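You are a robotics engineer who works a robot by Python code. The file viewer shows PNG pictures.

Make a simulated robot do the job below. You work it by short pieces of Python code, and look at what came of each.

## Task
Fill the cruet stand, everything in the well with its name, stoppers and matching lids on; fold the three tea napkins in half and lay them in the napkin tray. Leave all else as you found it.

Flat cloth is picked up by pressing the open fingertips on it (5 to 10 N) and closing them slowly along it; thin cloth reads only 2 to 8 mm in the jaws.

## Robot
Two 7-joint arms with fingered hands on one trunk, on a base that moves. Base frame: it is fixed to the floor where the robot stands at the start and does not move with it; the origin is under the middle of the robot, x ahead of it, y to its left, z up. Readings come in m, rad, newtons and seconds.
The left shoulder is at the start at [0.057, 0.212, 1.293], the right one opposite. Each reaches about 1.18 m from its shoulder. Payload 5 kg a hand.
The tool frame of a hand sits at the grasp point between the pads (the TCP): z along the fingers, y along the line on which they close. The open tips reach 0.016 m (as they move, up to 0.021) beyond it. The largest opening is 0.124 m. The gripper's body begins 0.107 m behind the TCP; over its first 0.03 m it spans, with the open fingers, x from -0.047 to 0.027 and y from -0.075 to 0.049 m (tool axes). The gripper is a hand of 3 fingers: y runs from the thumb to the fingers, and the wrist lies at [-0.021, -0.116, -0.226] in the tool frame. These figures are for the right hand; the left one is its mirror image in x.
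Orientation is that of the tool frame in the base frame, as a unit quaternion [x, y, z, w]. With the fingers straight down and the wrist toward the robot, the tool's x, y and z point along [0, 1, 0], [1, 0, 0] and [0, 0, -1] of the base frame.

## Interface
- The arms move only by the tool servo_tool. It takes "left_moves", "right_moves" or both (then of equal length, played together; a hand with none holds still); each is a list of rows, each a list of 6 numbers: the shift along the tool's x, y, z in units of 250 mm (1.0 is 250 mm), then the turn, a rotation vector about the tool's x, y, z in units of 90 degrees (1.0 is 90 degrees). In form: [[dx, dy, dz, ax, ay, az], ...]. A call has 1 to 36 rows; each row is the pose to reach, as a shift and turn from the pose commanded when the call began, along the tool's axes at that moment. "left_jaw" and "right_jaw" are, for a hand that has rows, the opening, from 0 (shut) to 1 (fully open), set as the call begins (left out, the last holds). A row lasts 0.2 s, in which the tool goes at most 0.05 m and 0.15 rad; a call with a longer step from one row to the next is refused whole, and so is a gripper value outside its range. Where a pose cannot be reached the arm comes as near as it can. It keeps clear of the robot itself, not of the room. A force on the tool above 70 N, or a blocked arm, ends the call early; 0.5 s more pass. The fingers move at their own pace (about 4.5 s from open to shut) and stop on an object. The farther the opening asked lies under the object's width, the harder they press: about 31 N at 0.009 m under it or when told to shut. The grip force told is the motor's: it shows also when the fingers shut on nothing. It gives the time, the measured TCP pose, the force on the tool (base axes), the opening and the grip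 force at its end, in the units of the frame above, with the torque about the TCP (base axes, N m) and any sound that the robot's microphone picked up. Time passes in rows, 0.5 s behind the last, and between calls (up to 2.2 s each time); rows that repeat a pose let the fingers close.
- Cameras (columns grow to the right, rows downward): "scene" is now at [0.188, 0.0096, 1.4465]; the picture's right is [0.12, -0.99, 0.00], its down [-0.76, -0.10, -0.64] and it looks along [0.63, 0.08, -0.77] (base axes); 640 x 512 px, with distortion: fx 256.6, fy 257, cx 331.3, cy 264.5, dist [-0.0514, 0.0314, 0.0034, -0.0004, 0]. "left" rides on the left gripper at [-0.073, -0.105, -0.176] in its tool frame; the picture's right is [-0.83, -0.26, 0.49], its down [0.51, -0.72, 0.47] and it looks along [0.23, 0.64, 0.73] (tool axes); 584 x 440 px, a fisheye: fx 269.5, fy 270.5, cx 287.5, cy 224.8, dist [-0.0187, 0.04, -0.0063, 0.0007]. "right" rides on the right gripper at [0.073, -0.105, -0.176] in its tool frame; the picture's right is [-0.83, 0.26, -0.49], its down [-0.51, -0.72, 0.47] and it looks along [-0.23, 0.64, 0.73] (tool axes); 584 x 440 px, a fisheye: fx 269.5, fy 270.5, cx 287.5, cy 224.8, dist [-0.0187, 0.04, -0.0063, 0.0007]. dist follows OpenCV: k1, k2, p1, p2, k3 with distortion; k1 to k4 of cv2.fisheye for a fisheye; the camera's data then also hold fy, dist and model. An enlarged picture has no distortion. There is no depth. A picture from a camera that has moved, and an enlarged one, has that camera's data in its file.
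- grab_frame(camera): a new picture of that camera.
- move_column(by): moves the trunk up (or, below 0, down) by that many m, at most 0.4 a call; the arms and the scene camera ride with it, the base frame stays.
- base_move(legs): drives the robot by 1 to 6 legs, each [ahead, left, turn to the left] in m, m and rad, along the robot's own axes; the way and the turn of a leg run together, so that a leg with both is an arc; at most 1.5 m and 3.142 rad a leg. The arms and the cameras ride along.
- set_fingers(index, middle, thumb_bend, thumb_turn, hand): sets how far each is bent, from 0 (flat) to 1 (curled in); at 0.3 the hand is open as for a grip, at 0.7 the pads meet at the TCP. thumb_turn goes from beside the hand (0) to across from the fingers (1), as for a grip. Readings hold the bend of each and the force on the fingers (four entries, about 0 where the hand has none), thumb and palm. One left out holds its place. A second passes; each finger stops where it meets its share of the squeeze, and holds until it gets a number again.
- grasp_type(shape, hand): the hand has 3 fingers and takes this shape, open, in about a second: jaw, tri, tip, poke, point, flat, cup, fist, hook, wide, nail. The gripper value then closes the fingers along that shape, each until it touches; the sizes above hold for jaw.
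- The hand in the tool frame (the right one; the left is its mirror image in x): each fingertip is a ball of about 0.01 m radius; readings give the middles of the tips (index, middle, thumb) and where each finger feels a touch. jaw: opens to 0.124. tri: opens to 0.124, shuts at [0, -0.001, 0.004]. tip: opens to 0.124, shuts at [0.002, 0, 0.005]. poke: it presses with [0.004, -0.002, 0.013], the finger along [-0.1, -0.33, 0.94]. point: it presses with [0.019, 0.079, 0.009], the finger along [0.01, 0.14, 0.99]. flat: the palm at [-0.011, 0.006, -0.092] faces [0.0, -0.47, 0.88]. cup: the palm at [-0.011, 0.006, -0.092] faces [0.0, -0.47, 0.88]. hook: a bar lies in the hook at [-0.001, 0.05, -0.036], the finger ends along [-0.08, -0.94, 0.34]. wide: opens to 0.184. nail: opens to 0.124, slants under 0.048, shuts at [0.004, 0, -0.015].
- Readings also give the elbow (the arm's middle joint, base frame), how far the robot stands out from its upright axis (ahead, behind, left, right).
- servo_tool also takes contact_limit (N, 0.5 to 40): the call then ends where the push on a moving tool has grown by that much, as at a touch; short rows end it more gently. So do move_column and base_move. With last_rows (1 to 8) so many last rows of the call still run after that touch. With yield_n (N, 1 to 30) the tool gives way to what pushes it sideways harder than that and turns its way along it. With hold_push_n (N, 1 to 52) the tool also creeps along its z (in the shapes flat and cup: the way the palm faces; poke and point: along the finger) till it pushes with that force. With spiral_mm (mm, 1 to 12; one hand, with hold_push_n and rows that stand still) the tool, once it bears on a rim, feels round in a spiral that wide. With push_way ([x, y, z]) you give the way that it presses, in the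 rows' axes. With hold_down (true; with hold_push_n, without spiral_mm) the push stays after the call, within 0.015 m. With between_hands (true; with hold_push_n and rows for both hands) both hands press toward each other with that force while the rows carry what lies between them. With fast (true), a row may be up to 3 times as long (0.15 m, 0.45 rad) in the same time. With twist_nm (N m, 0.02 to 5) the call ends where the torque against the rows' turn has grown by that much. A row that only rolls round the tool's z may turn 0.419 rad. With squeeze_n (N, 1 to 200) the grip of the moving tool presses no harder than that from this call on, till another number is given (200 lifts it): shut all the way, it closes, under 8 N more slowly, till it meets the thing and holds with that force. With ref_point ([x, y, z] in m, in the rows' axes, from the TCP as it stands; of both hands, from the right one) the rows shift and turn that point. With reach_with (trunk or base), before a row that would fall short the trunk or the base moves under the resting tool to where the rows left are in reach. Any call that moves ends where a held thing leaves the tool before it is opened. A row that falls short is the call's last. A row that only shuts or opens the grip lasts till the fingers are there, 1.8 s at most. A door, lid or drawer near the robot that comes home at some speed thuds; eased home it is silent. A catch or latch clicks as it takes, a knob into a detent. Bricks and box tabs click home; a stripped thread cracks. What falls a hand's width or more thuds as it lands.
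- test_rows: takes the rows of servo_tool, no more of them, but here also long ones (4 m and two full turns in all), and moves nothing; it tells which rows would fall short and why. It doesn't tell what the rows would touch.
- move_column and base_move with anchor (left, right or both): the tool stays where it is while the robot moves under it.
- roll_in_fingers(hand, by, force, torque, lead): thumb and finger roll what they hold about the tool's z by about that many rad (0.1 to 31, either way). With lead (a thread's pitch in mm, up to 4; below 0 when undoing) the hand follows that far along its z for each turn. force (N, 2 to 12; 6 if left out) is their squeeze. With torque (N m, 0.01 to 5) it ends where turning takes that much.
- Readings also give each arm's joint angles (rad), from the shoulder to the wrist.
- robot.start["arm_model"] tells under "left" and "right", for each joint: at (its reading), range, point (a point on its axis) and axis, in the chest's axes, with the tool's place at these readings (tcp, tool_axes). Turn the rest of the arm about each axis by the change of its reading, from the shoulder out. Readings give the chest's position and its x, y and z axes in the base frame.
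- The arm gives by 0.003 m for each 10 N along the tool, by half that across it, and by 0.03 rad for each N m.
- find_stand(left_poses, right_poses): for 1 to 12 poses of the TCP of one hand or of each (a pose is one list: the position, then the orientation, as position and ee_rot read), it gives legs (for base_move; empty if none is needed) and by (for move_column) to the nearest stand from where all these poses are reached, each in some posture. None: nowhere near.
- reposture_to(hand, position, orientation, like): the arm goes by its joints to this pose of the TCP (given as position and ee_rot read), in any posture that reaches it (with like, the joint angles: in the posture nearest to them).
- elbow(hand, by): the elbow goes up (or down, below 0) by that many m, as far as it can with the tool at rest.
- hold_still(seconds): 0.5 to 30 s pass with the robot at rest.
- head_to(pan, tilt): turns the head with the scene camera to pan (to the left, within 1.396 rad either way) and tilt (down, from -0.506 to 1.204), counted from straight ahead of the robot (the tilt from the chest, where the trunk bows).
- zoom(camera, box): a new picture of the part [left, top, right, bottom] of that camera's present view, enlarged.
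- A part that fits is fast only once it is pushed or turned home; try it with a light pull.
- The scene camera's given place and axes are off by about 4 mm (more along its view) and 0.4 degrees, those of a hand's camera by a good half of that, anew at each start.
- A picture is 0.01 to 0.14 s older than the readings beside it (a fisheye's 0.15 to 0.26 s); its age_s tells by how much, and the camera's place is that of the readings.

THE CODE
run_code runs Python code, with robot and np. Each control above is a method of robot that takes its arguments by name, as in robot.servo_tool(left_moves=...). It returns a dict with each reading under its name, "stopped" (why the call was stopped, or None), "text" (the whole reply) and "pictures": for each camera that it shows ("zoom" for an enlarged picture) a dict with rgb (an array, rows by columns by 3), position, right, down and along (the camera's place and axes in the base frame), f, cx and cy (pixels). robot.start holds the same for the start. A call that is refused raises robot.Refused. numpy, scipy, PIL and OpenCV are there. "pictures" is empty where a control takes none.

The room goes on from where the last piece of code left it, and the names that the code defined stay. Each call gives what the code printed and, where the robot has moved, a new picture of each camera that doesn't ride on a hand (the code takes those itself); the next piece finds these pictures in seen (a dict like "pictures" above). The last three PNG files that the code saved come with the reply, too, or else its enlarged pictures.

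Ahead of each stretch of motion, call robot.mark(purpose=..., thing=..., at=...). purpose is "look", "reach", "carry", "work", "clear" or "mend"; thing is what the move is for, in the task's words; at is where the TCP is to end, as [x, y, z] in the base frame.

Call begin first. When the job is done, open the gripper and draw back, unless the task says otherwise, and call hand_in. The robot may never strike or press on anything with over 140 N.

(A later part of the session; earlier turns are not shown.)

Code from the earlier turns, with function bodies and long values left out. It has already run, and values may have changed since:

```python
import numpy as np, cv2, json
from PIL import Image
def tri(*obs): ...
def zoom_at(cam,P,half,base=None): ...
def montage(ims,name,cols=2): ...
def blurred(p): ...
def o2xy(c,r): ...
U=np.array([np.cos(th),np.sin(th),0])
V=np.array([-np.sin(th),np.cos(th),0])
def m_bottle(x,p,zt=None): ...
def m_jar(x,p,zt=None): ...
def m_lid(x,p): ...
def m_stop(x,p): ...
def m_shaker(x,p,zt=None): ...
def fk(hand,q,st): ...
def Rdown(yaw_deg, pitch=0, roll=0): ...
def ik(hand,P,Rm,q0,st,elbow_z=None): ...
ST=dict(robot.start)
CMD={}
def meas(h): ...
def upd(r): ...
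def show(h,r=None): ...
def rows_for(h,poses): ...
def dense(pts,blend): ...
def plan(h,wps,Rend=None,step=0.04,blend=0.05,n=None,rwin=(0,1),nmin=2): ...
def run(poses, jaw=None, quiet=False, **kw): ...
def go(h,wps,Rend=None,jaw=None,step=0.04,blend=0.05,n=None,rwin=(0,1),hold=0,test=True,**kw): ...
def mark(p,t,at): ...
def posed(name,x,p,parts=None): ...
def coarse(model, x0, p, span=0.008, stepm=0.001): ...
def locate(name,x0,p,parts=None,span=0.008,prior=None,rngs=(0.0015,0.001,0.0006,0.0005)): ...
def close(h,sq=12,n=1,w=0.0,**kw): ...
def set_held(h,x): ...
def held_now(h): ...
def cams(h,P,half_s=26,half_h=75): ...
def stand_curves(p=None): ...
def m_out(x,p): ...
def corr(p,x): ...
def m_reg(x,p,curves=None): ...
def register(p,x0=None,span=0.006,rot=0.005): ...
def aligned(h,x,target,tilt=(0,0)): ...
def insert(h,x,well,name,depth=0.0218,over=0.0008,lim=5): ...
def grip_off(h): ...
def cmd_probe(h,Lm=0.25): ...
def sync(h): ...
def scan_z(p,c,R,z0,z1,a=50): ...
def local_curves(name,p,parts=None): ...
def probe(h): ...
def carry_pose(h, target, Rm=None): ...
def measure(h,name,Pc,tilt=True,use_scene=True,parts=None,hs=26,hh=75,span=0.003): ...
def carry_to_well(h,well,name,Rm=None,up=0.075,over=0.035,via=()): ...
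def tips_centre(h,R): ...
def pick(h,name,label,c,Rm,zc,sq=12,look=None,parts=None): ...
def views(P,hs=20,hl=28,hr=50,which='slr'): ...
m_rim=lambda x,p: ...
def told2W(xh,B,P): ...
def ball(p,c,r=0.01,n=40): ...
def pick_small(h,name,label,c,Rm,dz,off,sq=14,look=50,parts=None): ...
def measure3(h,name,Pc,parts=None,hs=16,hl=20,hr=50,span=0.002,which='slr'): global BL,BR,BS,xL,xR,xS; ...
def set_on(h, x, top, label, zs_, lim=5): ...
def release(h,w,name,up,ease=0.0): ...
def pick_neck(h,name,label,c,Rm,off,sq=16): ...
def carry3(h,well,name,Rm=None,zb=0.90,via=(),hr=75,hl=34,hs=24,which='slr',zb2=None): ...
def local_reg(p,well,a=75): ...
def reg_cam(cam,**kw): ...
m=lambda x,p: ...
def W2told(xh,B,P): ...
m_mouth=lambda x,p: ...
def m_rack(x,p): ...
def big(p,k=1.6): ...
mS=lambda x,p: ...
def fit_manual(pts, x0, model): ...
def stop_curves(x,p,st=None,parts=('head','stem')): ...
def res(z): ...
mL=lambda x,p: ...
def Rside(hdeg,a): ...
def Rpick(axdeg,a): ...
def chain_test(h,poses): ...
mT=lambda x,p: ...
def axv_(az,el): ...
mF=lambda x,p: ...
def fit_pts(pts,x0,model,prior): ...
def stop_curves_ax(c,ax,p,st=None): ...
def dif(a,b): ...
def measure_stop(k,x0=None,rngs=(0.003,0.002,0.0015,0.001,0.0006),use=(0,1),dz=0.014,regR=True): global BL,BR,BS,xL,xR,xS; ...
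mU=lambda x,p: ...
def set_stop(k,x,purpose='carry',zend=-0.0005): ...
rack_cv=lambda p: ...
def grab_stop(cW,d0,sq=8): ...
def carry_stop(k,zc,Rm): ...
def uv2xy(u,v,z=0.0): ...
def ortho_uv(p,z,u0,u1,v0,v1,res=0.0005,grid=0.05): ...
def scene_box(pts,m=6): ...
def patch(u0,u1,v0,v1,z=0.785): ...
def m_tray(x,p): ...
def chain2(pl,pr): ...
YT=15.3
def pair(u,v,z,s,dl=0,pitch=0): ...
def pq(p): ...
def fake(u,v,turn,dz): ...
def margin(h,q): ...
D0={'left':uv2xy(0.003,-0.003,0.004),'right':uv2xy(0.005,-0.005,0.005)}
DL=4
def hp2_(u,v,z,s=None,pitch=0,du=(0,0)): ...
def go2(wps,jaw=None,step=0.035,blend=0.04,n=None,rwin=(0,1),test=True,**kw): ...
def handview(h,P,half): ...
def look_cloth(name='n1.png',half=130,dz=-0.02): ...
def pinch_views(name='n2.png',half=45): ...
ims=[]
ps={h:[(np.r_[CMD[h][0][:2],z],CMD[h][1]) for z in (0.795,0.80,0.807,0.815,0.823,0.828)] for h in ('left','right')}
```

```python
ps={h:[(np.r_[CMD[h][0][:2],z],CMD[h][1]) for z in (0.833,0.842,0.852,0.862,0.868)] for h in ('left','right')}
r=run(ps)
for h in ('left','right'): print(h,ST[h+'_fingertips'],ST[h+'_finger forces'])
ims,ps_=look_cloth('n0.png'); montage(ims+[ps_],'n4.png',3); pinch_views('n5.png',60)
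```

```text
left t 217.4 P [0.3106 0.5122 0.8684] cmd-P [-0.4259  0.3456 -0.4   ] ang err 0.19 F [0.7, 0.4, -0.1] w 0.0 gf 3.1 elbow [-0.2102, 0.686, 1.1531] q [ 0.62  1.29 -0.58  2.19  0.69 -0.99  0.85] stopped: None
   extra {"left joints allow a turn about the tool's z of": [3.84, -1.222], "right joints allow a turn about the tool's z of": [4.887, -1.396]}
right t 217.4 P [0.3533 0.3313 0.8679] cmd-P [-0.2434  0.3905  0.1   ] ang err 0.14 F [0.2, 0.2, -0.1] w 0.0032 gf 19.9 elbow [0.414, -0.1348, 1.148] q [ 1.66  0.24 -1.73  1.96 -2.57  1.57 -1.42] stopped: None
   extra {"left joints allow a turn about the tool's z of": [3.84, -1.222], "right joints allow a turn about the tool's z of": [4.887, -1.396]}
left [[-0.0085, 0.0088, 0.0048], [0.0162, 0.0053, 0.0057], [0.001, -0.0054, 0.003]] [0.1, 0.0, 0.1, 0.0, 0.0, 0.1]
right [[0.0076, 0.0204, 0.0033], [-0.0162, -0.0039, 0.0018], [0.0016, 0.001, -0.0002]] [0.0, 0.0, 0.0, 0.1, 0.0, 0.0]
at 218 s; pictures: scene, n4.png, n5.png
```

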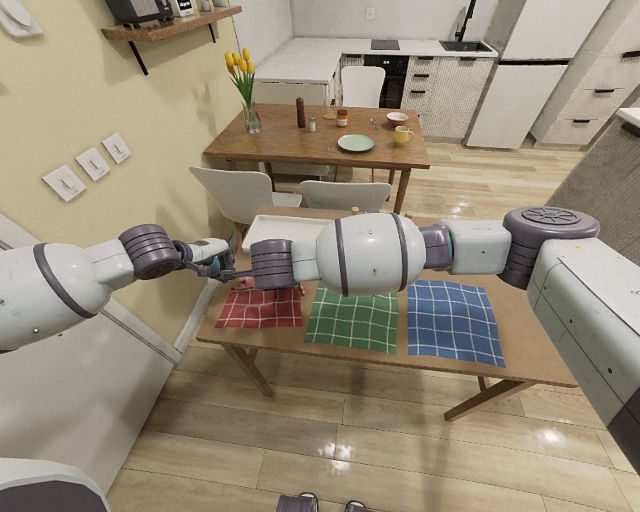

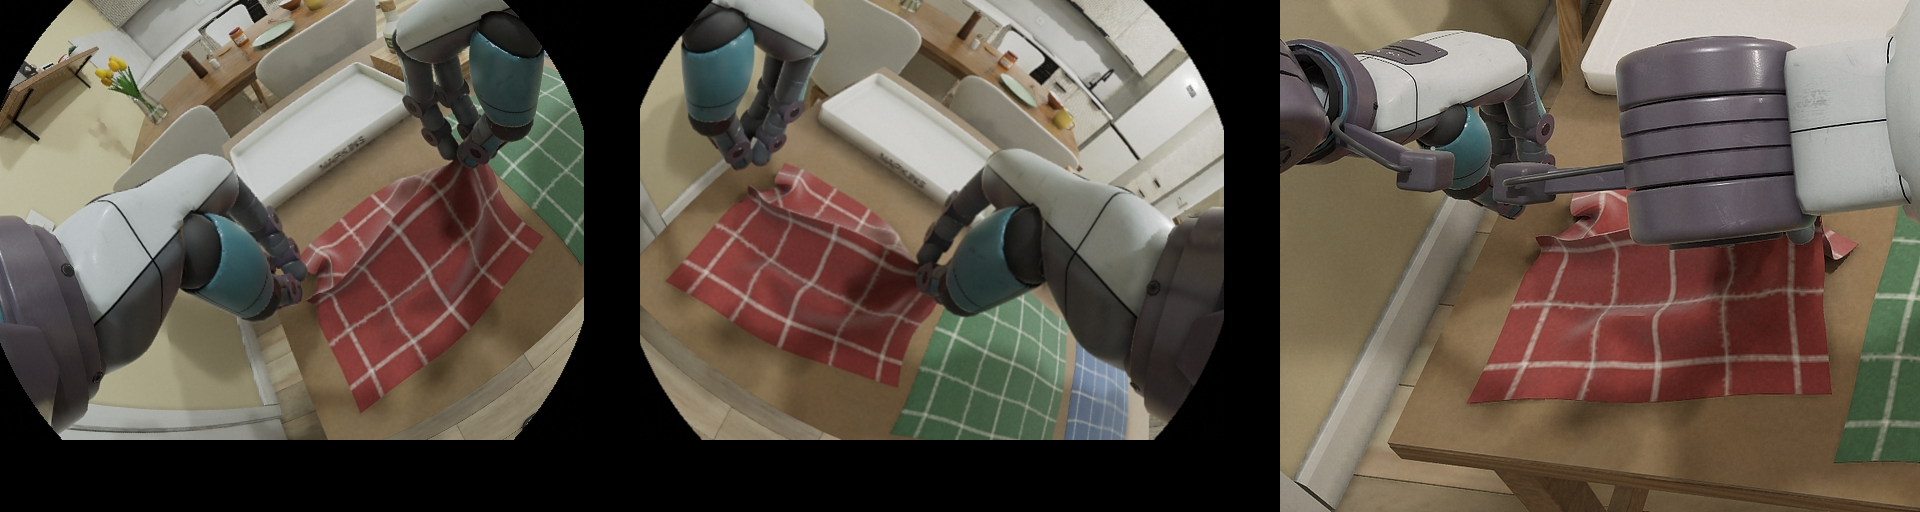

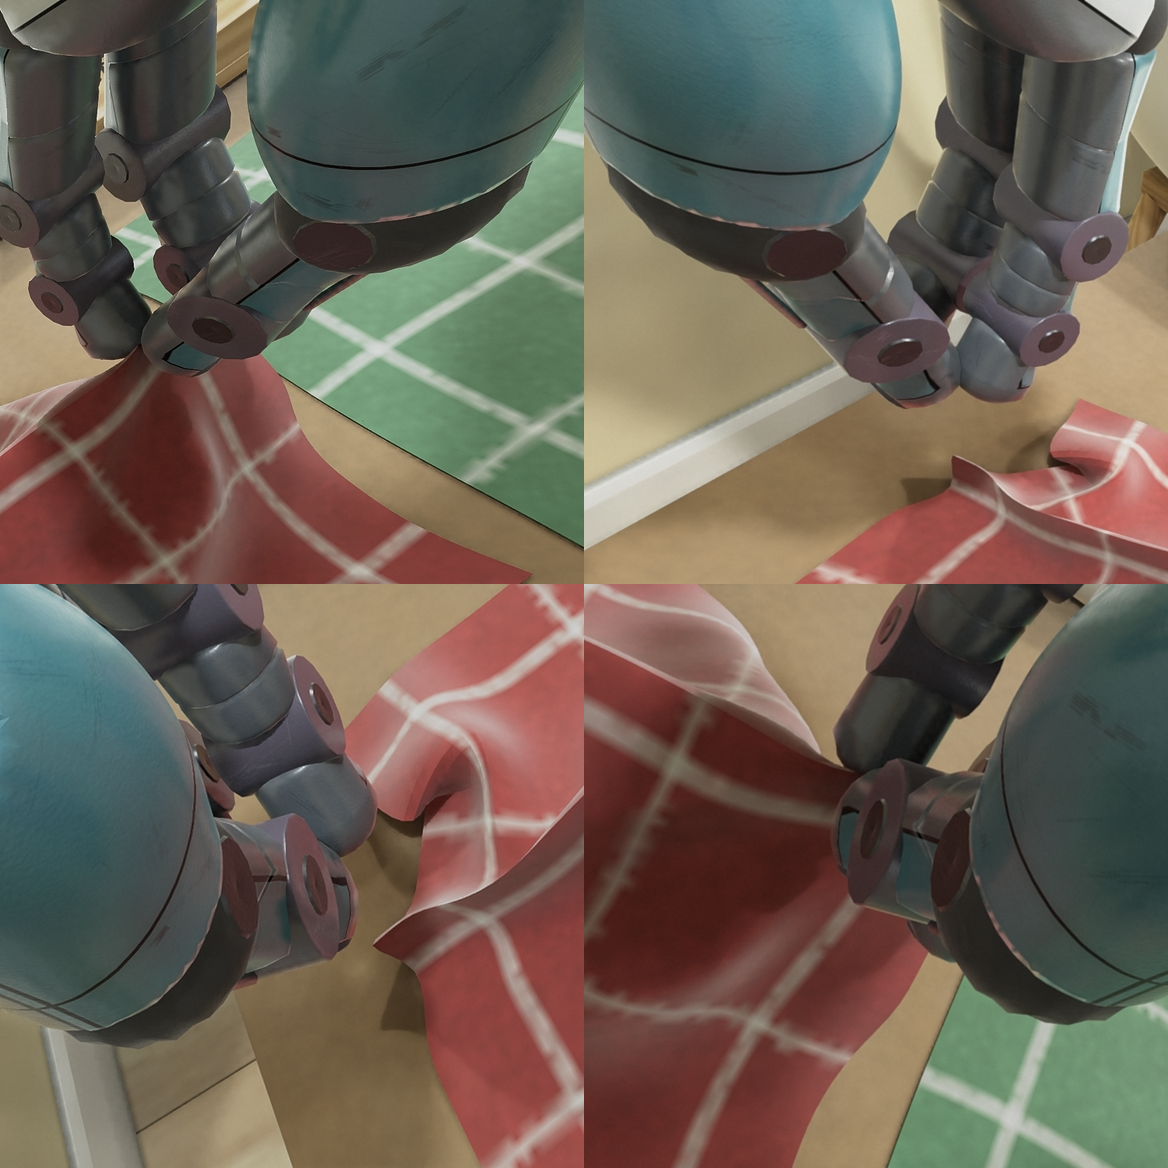

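```python
def hv(h,P,half):
    B=robot.grab_frame(camera=h)['pictures'][h]; return corr(zoom_at(h,np.array(P)-D0[h],half,B),np.r_[D0[h],0,0,0])
c=uv2xy(0.45,0.39,0.79)
a=hv('left',c,70); b=hv('right',c,70)
Image.fromarray(np.hstack([big(a,1.6),big(b,1.6)])).save('n6.png')
montage([ortho_uv(corr(robot.grab_frame(camera=h)['pictures'][h],np.r_[D0[h],0,0,0]),0.7855,0.28,0.585,0.165,0.465) for h in ('left','right')],'n3.png',2)
```

```text
at 218 s; pictures: n6.png, n3.png
```

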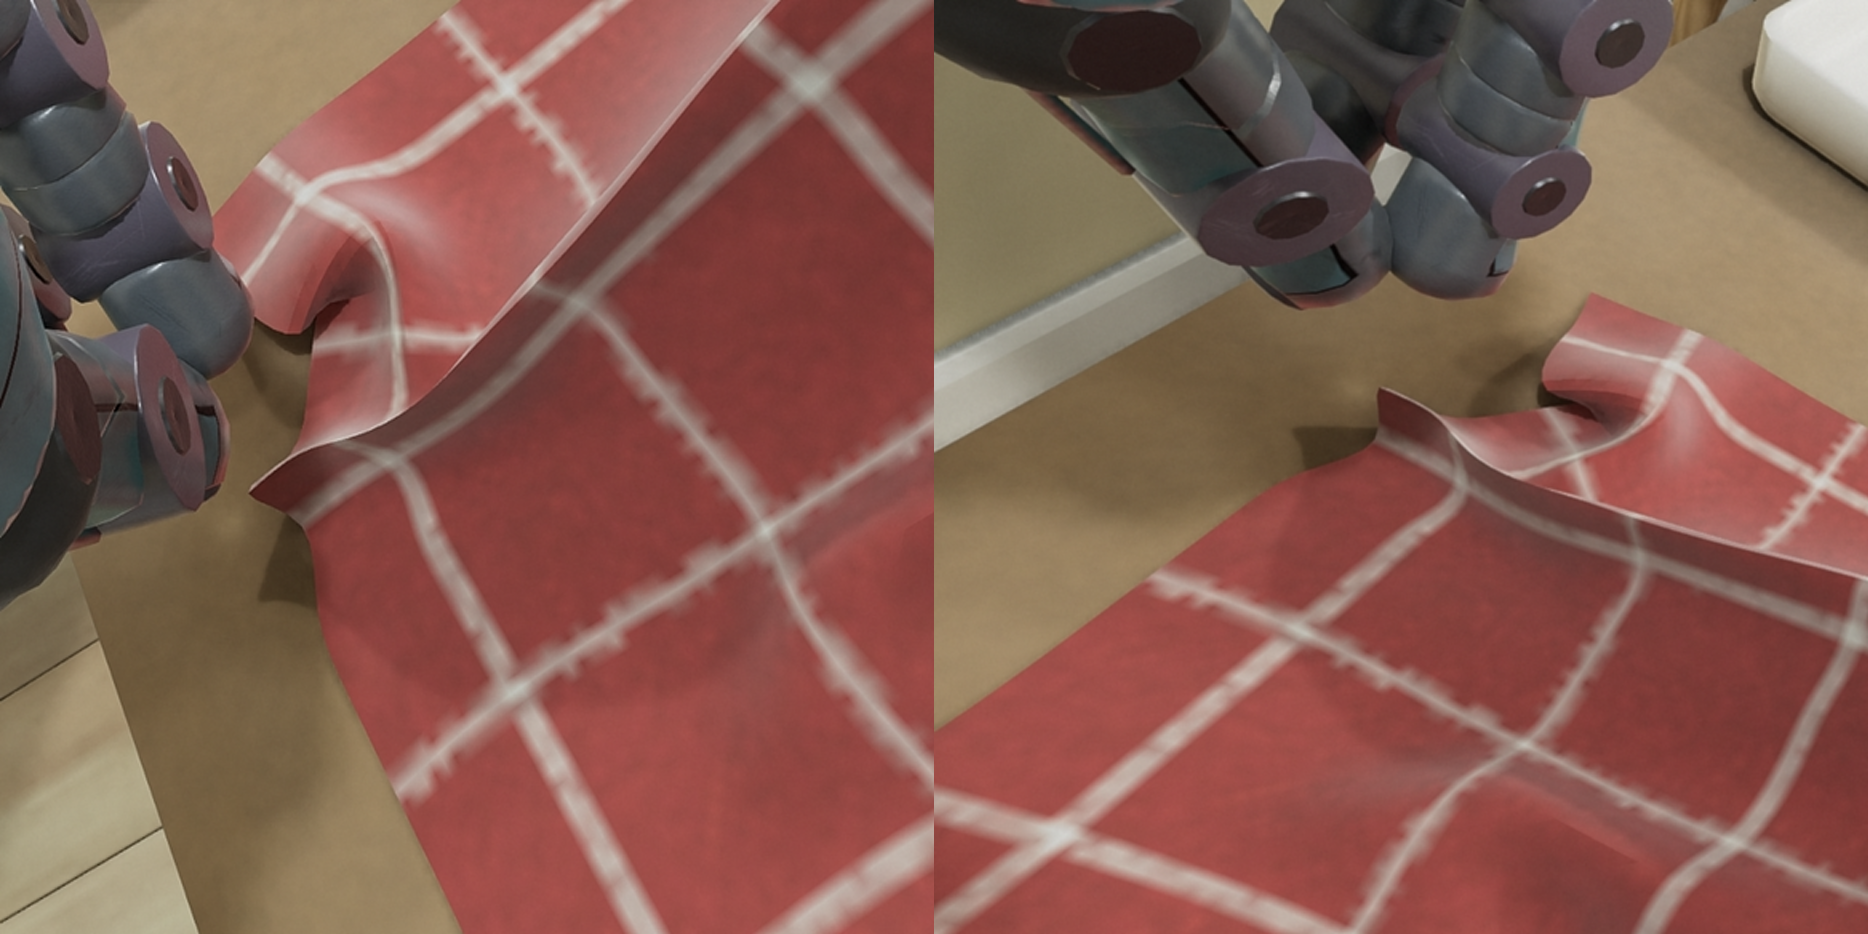

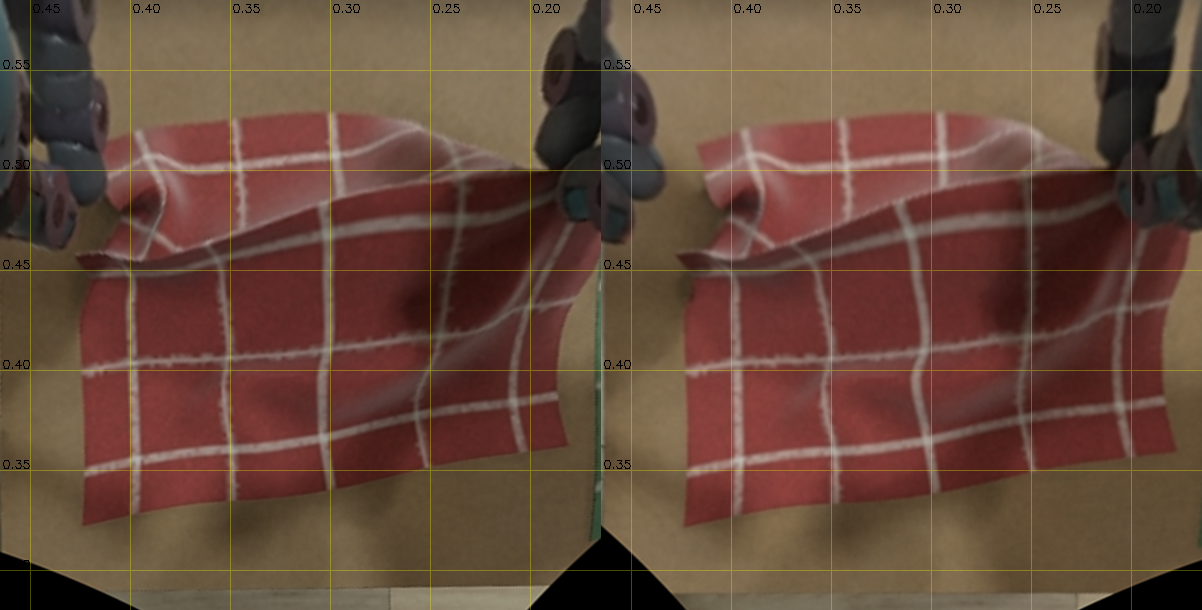

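```python
def tuv(pa,pb,k=1.6,off=934):
    X,e=tri((a,pa[0]/k,pa[1]/k),(b,(pb[0]-off)/k,pb[1]/k)); return np.array([X@U,X@V,X[2]]),e
for nm,pa,pb in [('crest edge',(251,491),(1380,388)),('crest g1',(335,442),(1447,425)),('crest g2',(530,285),(1630,517)),('mid g1',(392,458),(1465,487)),('mid g2',(582,300),(1640,558)),('mid g3',(810,88),(1855,635)),('near1 g1',(515,690),(1303,628)),('near1 g2',(765,530),(1523,745)),('far1 g1',(395,335),(1577,455)),('far2 g1',(308,195),(1672,365)),('far2 g2',(510,88),(1822,482))]:
    print(nm,*tuv(pa,pb))
for h in ('left','right'): P=meas(h)[0]+D0[h]; print(h,P@U,P@V,P[2])
```

```text
crest edge [0.4561 0.4261 0.7873] [0.0006, 0.0006]
crest g1 [0.4492 0.404  0.8018] [0.0011, 0.0011]
crest g2 [0.4484 0.3601 0.8135] [0.0003, 0.0003]
mid g1 [0.4506 0.4009 0.7792] [0.0002, 0.0002]
mid g2 [0.4453 0.3548 0.8056] [0.0004, 0.0004]
mid g3 [0.45   0.307  0.8185] [0.0007, 0.0007]
near1 g1 [0.4064 0.4006 0.7757] [0.0006, 0.0006]
near1 g2 [0.4073 0.3513 0.7793] [0.0, 0.0]
far1 g1 [0.4709 0.3891 0.7818] [0.0009, 0.0009]
far2 g1 [0.5098 0.3918 0.7798] [0.0009, 0.0009]
far2 g2 [0.5134 0.345  0.7667] [0.0009, 0.0009]
left 0.4392473103652561 0.4090873404148394 0.8724
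right 0.4351992773946681 0.22133152418230223 0.8729
at 218 s; pictures: none, as the robot has not moved
```

```python
probe('left'); RL=Rdown(YT-DL)
tL=uv2xy(0.4445,0.397,0.804)-D0['left']
mark('mend','red napkin',tL-[0,0,0.004])
go('left',[tL+[0,0,0.04],tL],RL,jaw=0.042,n=10,blend=0.02)
print(ST['left_fingertips'])
r=run({'left':[CMD['left']]*4},hold_push_n=4); probe('left')
pinch_views('n5.png',60)
```

```text
left t 219.9 P [0.3191 0.5023 0.8001] cmd-P [-0.244  -0.3729 -0.1   ] ang err 0.19 F [0.5, 0.1, 0.3] w 0.041 gf 0.1 elbow [-0.2019, 0.668, 1.1021] q [ 0.58  1.18 -0.62  2.1   0.56 -0.96  0.84] stopped: None
   extra {"left joints allow a turn about the tool's z of": [3.84, -0.873]}
[[-0.0091, 0.0311, 0.0053], [0.0154, 0.0304, 0.0054], [0.0005, -0.0321, 0.0041]]
left t 221.1 P [0.3186 0.5019 0.7953] cmd-P [0.256  0.0271 4.7   ] ang err 0.16 F [0.1, 0.5, 2.4] w 0.0414 gf 0.1 elbow [-0.202, 0.6669, 1.0991] q [ 0.57  1.18 -0.62  2.1   0.56 -0.95  0.84] stopped: None
   extra {'left_mean force': [0.13, 0.32, 0.54], 'left_touch': [None, None, [-0.0051, -0.036, 0.0159]], 'right_mean force': [0.15, -0.03, -0.07], "left joints allow a turn about the tool's z of": [3.84, -2.094]}
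at 221 s; pictures: scene, n5.png
```

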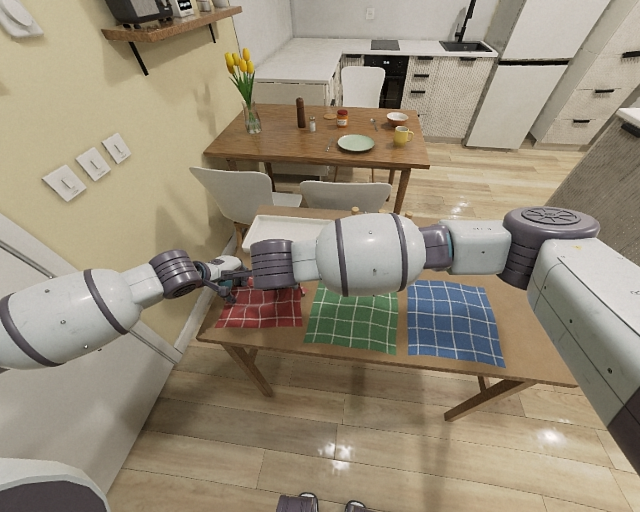

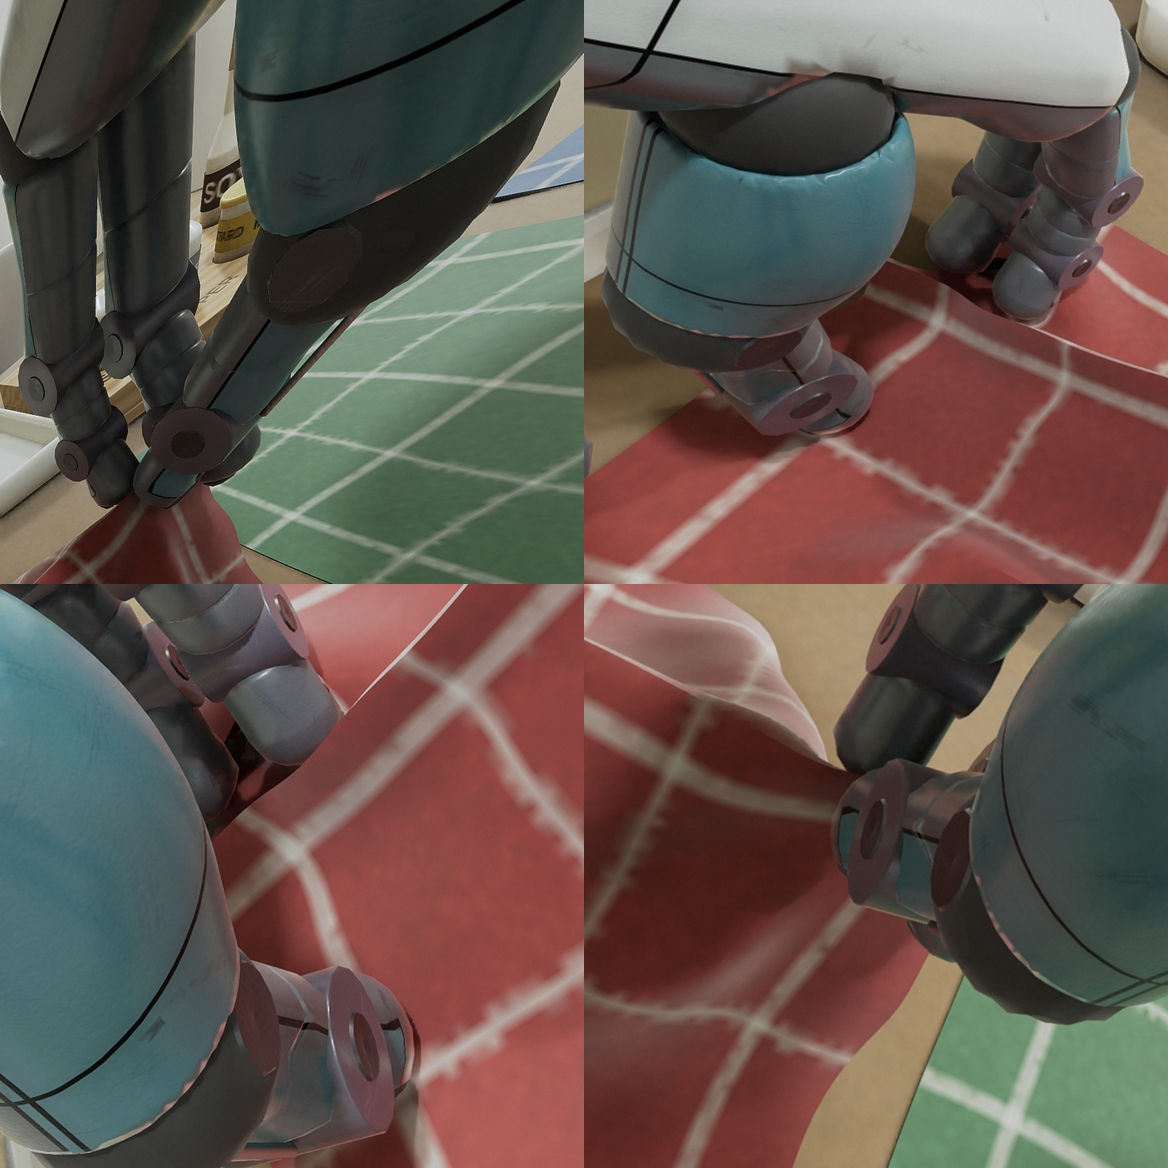

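```python
r=run({'left':[CMD['left']]*9},{'left':0},hold_push_n=4,squeeze_n=20); probe('left')
print(ST['left_fingertips'],ST['left_finger forces'])
pinch_views('n5.png',50)
```

```text
left t 225.2 P [0.3184 0.5009 0.7956] cmd-P [-0.2324  1.1233 -1.3333] ang err 0.26 F [-0.1, -1.5, 4.2] w 0.0 gf 20.3 elbow [-0.202, 0.6669, 1.0991] q [ 0.57  1.18 -0.62  2.1   0.56 -0.95  0.84] stopped: None
   extra {'left_mean force': [-0.15, -1.41, 3.98], 'left_touch': [None, None, [-0.0037, -0.019, 0.0167]], 'right_mean force': [0.24, 0.16, -0.03], "left joints allow a turn about the tool's z of": [3.84, -2.094]}
[[-0.0061, 0.0054, 0.006], [0.0161, 0.0035, 0.0047], [0.0018, -0.0136, 0.0038]] [0.0, 0.0, 0.0, 0.1, 2.8, 0.1]
at 225 s; pictures: scene, n5.png
```

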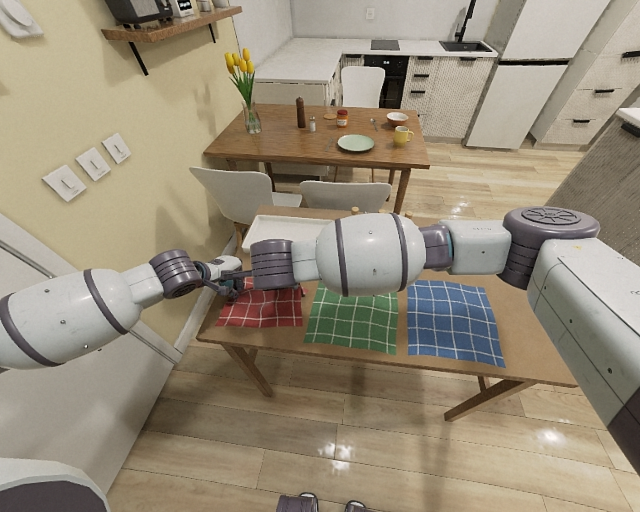

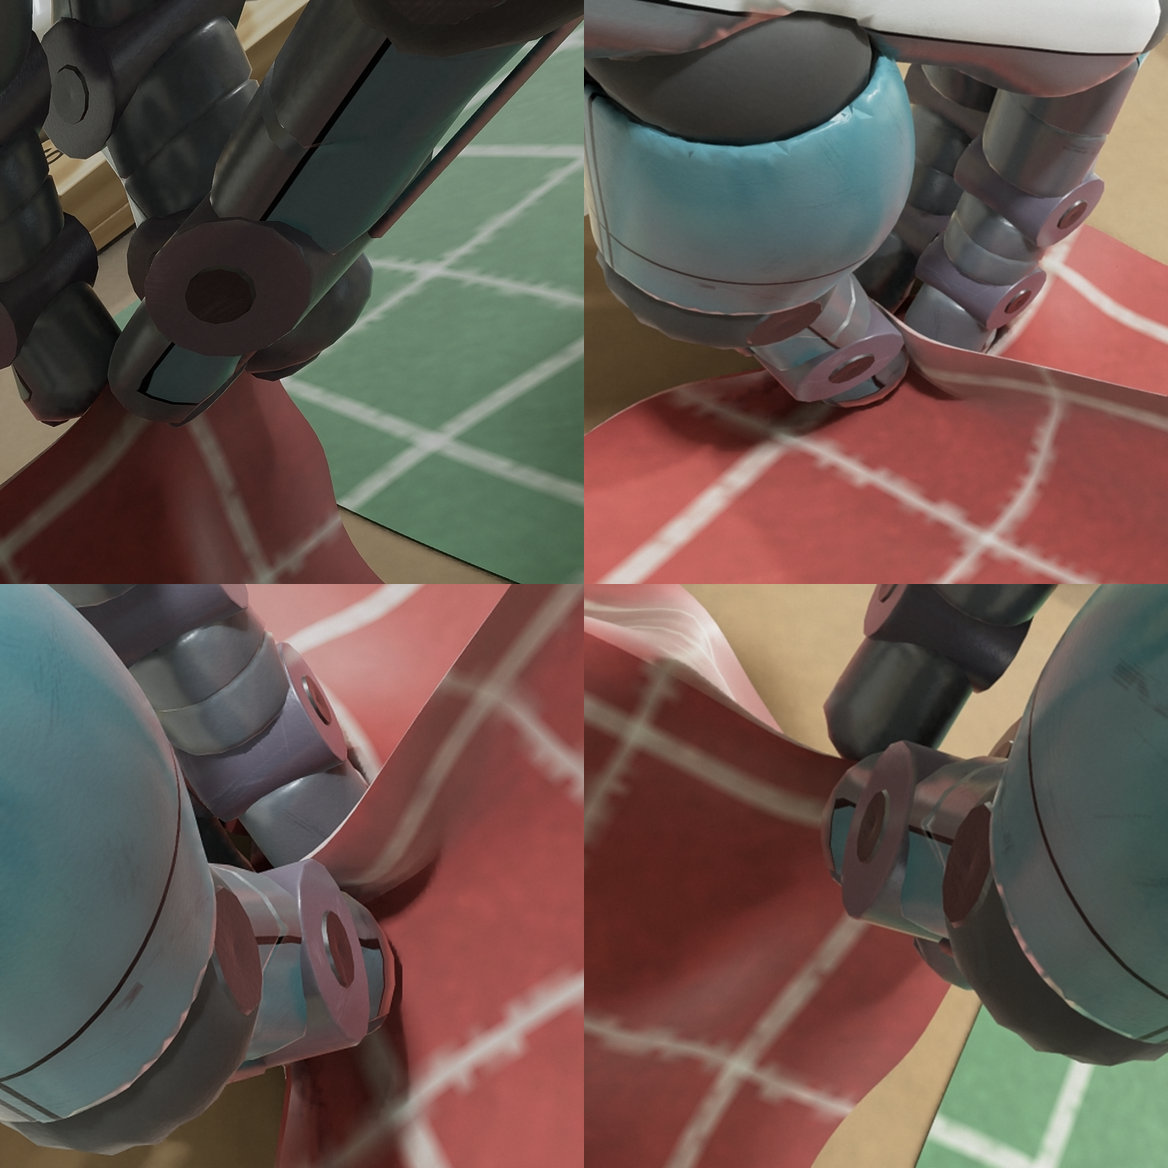

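```python
ims,ps_=look_cloth('tmp.png')
montage([ims[0],ims[1]],'n1.png',2)
Image.fromarray(ps_['rgb']).save('n3.png')
pinch_views('n2.png')
print({k:ST[k] for k in ST if 'grip' in k or 'force' in k})
```

```text
{'left_wrist_force': [-0.1, -1.5, 4.2], 'left_gripper_width': 0.0, 'left_grasp_force': 20.3, 'left_finger forces': [0.0, 0.0, 0.0, 0.1, 2.8, 0.1], 'right_wrist_force': [0.3, 0.1, 0.0], 'right_gripper_width': 0.0032, 'right_grasp_force': 20.5, 'right_finger forces': [0.0, 0.1, 0.0, 0.0, 0.1, 0.1], 'left_mean force': [-0.15, -1.41, 3.98], 'right_mean force': [0.24, 0.16, -0.03]}
at 225 s; pictures: n1.png, n3.png, n2.png
```

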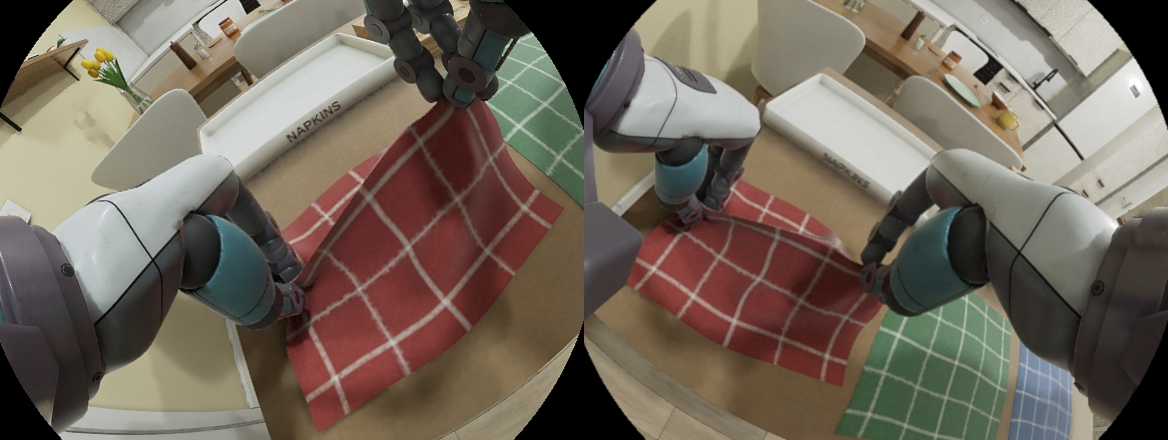

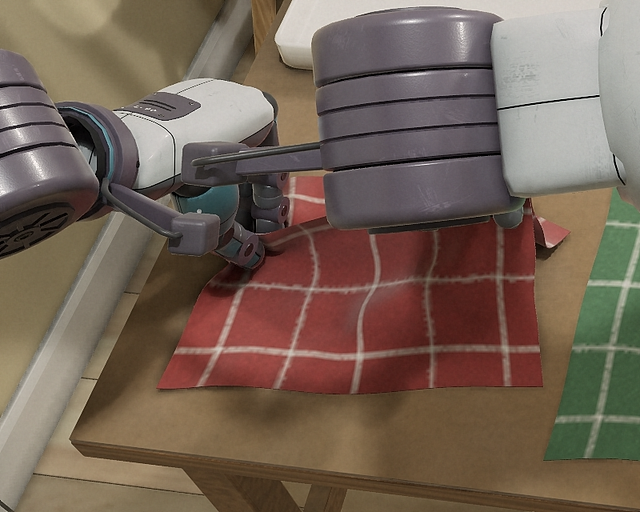

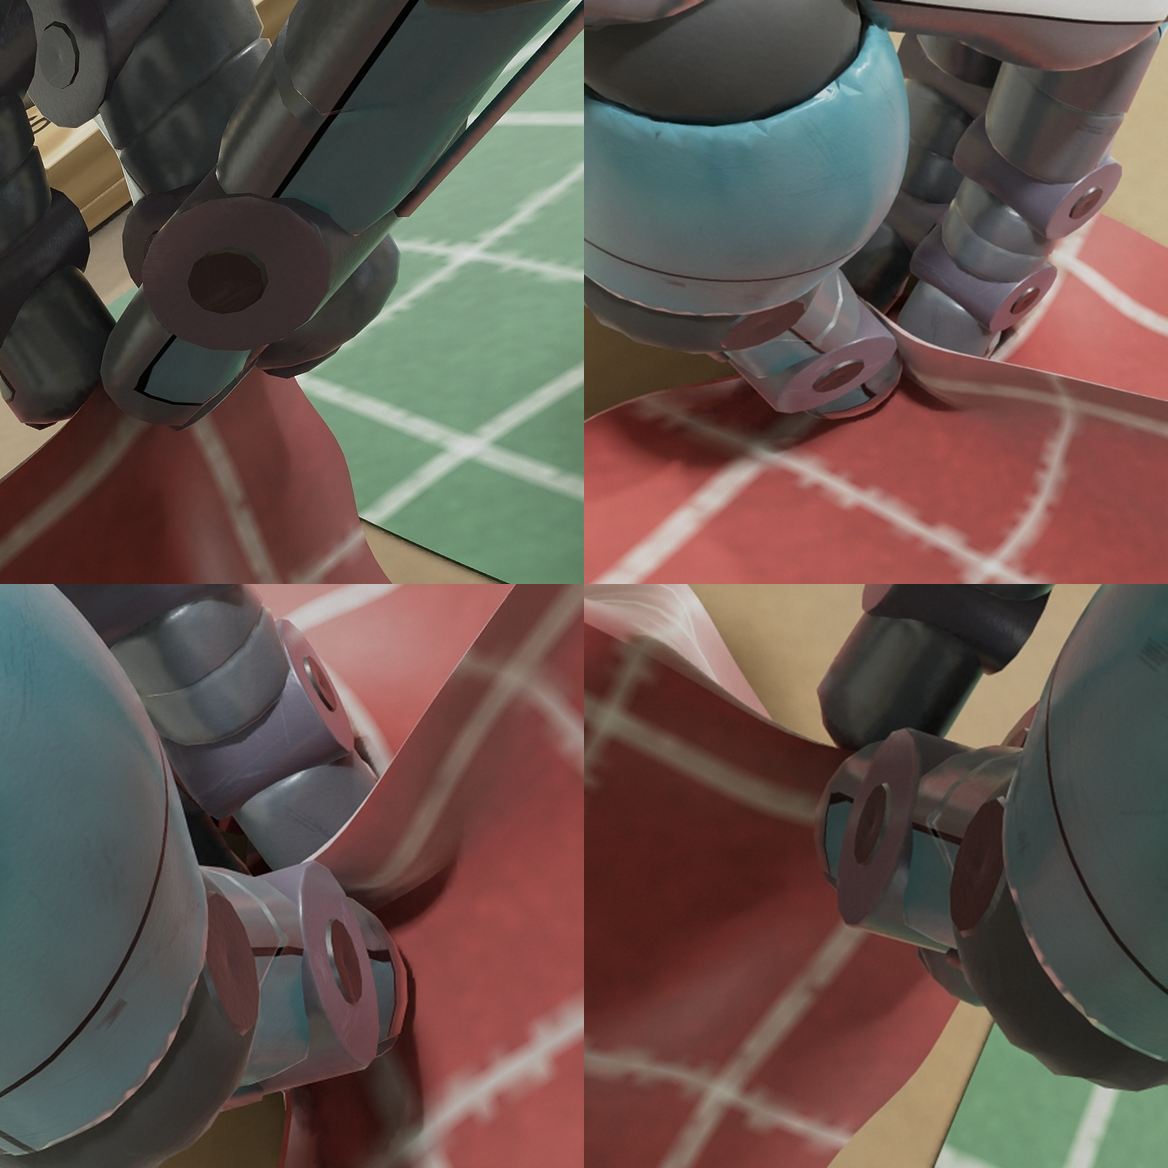

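```python
probe('left'); probe('right')
for h in ('left','right'):
    P=CMD[h][0]+D0[h]; print(h,P@U,P@V,P[2])
Pl=CMD['left'][0]+D0['left']
tgt=uv2xy(0.440,0.404,0.873)-D0['left']
mark('work','red napkin',tgt)
mid=uv2xy(Pl@U,Pl@V,0.825)-D0['left']
r=go('left',[mid,tgt],n=8,blend=0.02)
ims,ps_=look_cloth('tmp.png')
montage([ims[0],ims[1]],'n1.png',2)
Image.fromarray(ps_['rgb']).save('n3.png')
pinch_views('n2.png')
print({k:ST[k] for k in ST if 'grip' in k or 'force' in k})
```

```text
left 0.44423197077636606 0.3968377488325017 0.7981666666666668
right 0.4348857976727269 0.22167526094903356 0.8726333333333333
left t 227.2 P [0.3131 0.5074 0.8692] cmd-P [-0.4316  0.0916 -0.2   ] ang err 0.19 F [0.6, -0.3, -0.2] w 0.0 gf 20.0 elbow [-0.2081, 0.6838, 1.1451] q [ 0.61  1.27 -0.56  2.19  0.68 -1.01  0.84] stopped: None
   extra {"left joints allow a turn about the tool's z of": [3.84, -1.222]}
{'left_wrist_force': [0.6, -0.3, -0.2], 'left_gripper_width': 0.0, 'left_grasp_force': 20.0, 'left_finger forces': [0.1, 0.0, 0.1, 0.0, 0.1, 0.0], 'right_wrist_force': [0.2, 0.1, 0.1], 'right_gripper_width': 0.0032, 'right_grasp_force': 19.9, 'right_finger forces': [0.1, 0.1, 0.1, 0.0, 0.1, 0.1], 'left_mean force': [-0.15, -1.41, 3.98], 'right_mean force': [0.24, 0.16, -0.03]}
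at 230 s; pictures: scene, n1.png, n3.png, n2.png
```

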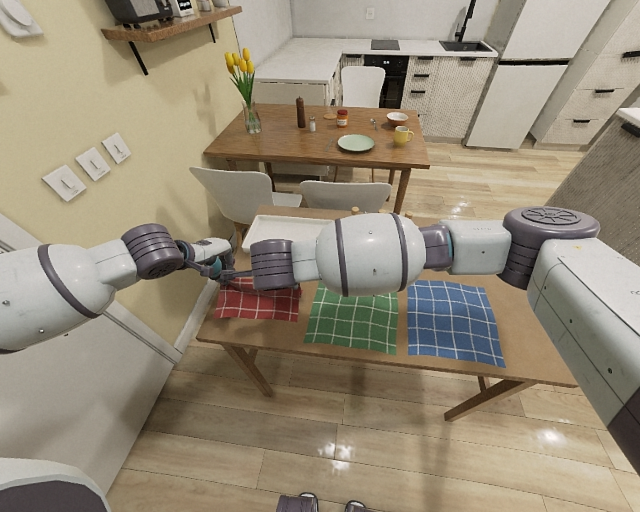

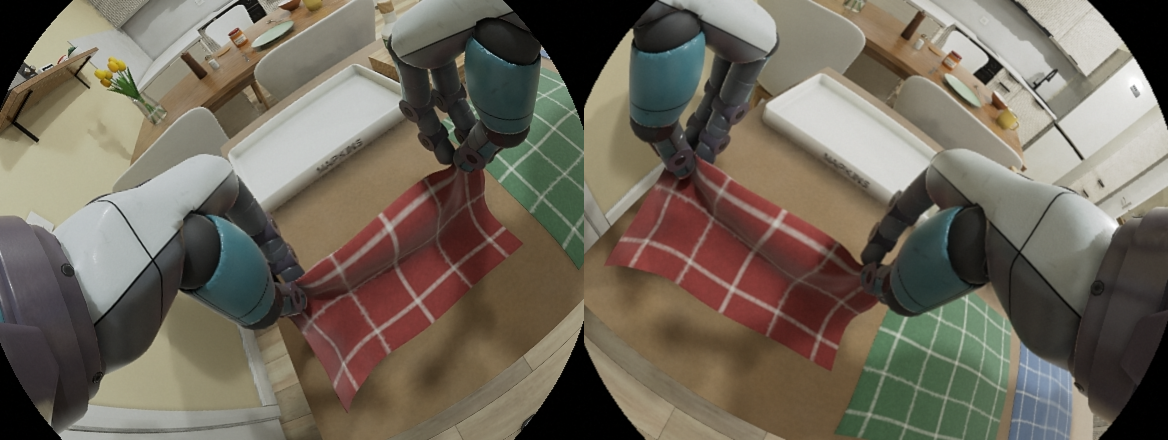

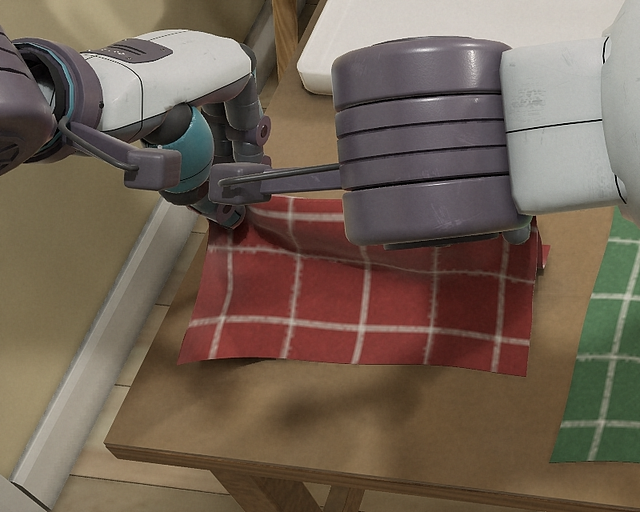

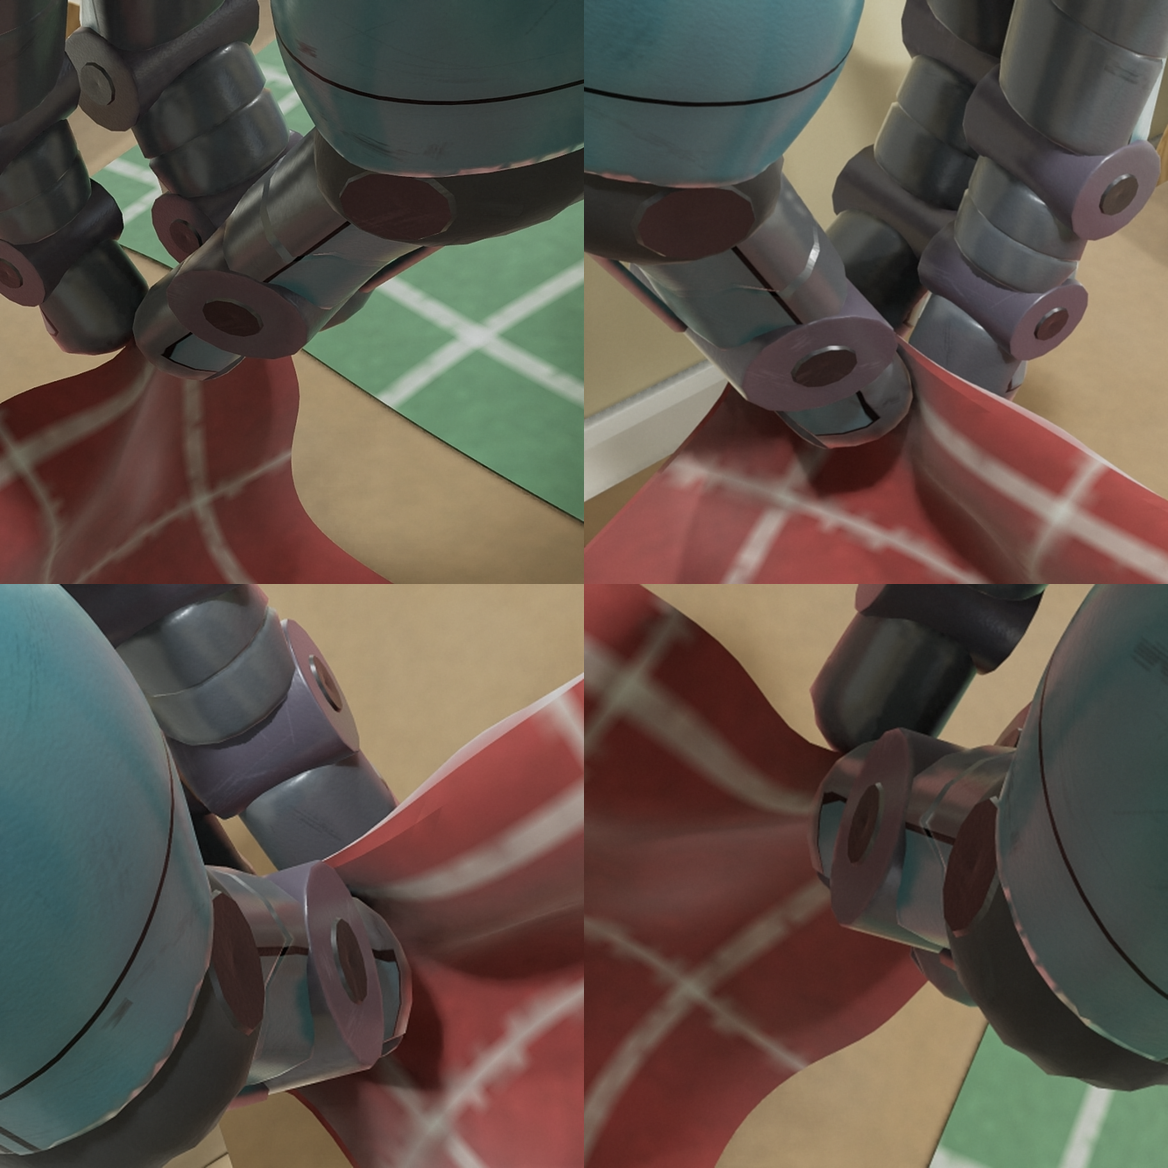

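```python
w1=hp2_(0.4385,0.312,0.925,s=0.186); w2=hp2_(0.50,0.295,0.955,s=0.187)
mark('carry','red napkin',w2['right'][0])
r=go2([w1,w2],n=10,blend=0.03)
ims,ps_=look_cloth('tmp.png')
montage([ims[0],ims[1]],'n1.png',2)
Image.fromarray(ps_['rgb']).save('n3.png')
c=uv2xy(0.5,0.295,0.89)
a=[hv(h,c,110) for h in ('left','right')]
montage(a,'n2.png',2)
print({k:ST[k] for k in ST if 'grip' in k or 'grasp' in k})
```

```text
left t 232.3 P [0.3754 0.5081 0.9506] cmd-P [-0.7681  0.2733  0.4   ] ang err 0.16 F [0.4, -0.3, -0.1] w 0.0 gf 19.9 elbow [-0.147, 0.6769, 1.1171] q [ 0.84  1.15 -0.54  2.13  0.82 -1.23  0.71] stopped: None
   extra {"left joints allow a turn about the tool's z of": [3.665, -2.094], "right joints allow a turn about the tool's z of": [4.887, -1.222]}
right t 232.3 P [0.4217 0.3292 0.9509] cmd-P [-0.663   0.0705 -0.9   ] ang err 0.14 F [0.2, 0.1, -0.2] w 0.0032 gf 20.1 elbow [0.429, -0.157, 1.2008] q [ 1.76  0.29 -1.62  1.92 -2.43  1.54 -1.56] stopped: None
   extra {"left joints allow a turn about the tool's z of": [3.665, -2.094], "right joints allow a turn about the tool's z of": [4.887, -1.222]}
{'left_gripper_width': 0.0, 'left_grasp_force': 19.9, 'right_gripper_width': 0.0032, 'right_grasp_force': 20.1}
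at 234 s; pictures: scene, n1.png, n3.png, n2.png
```

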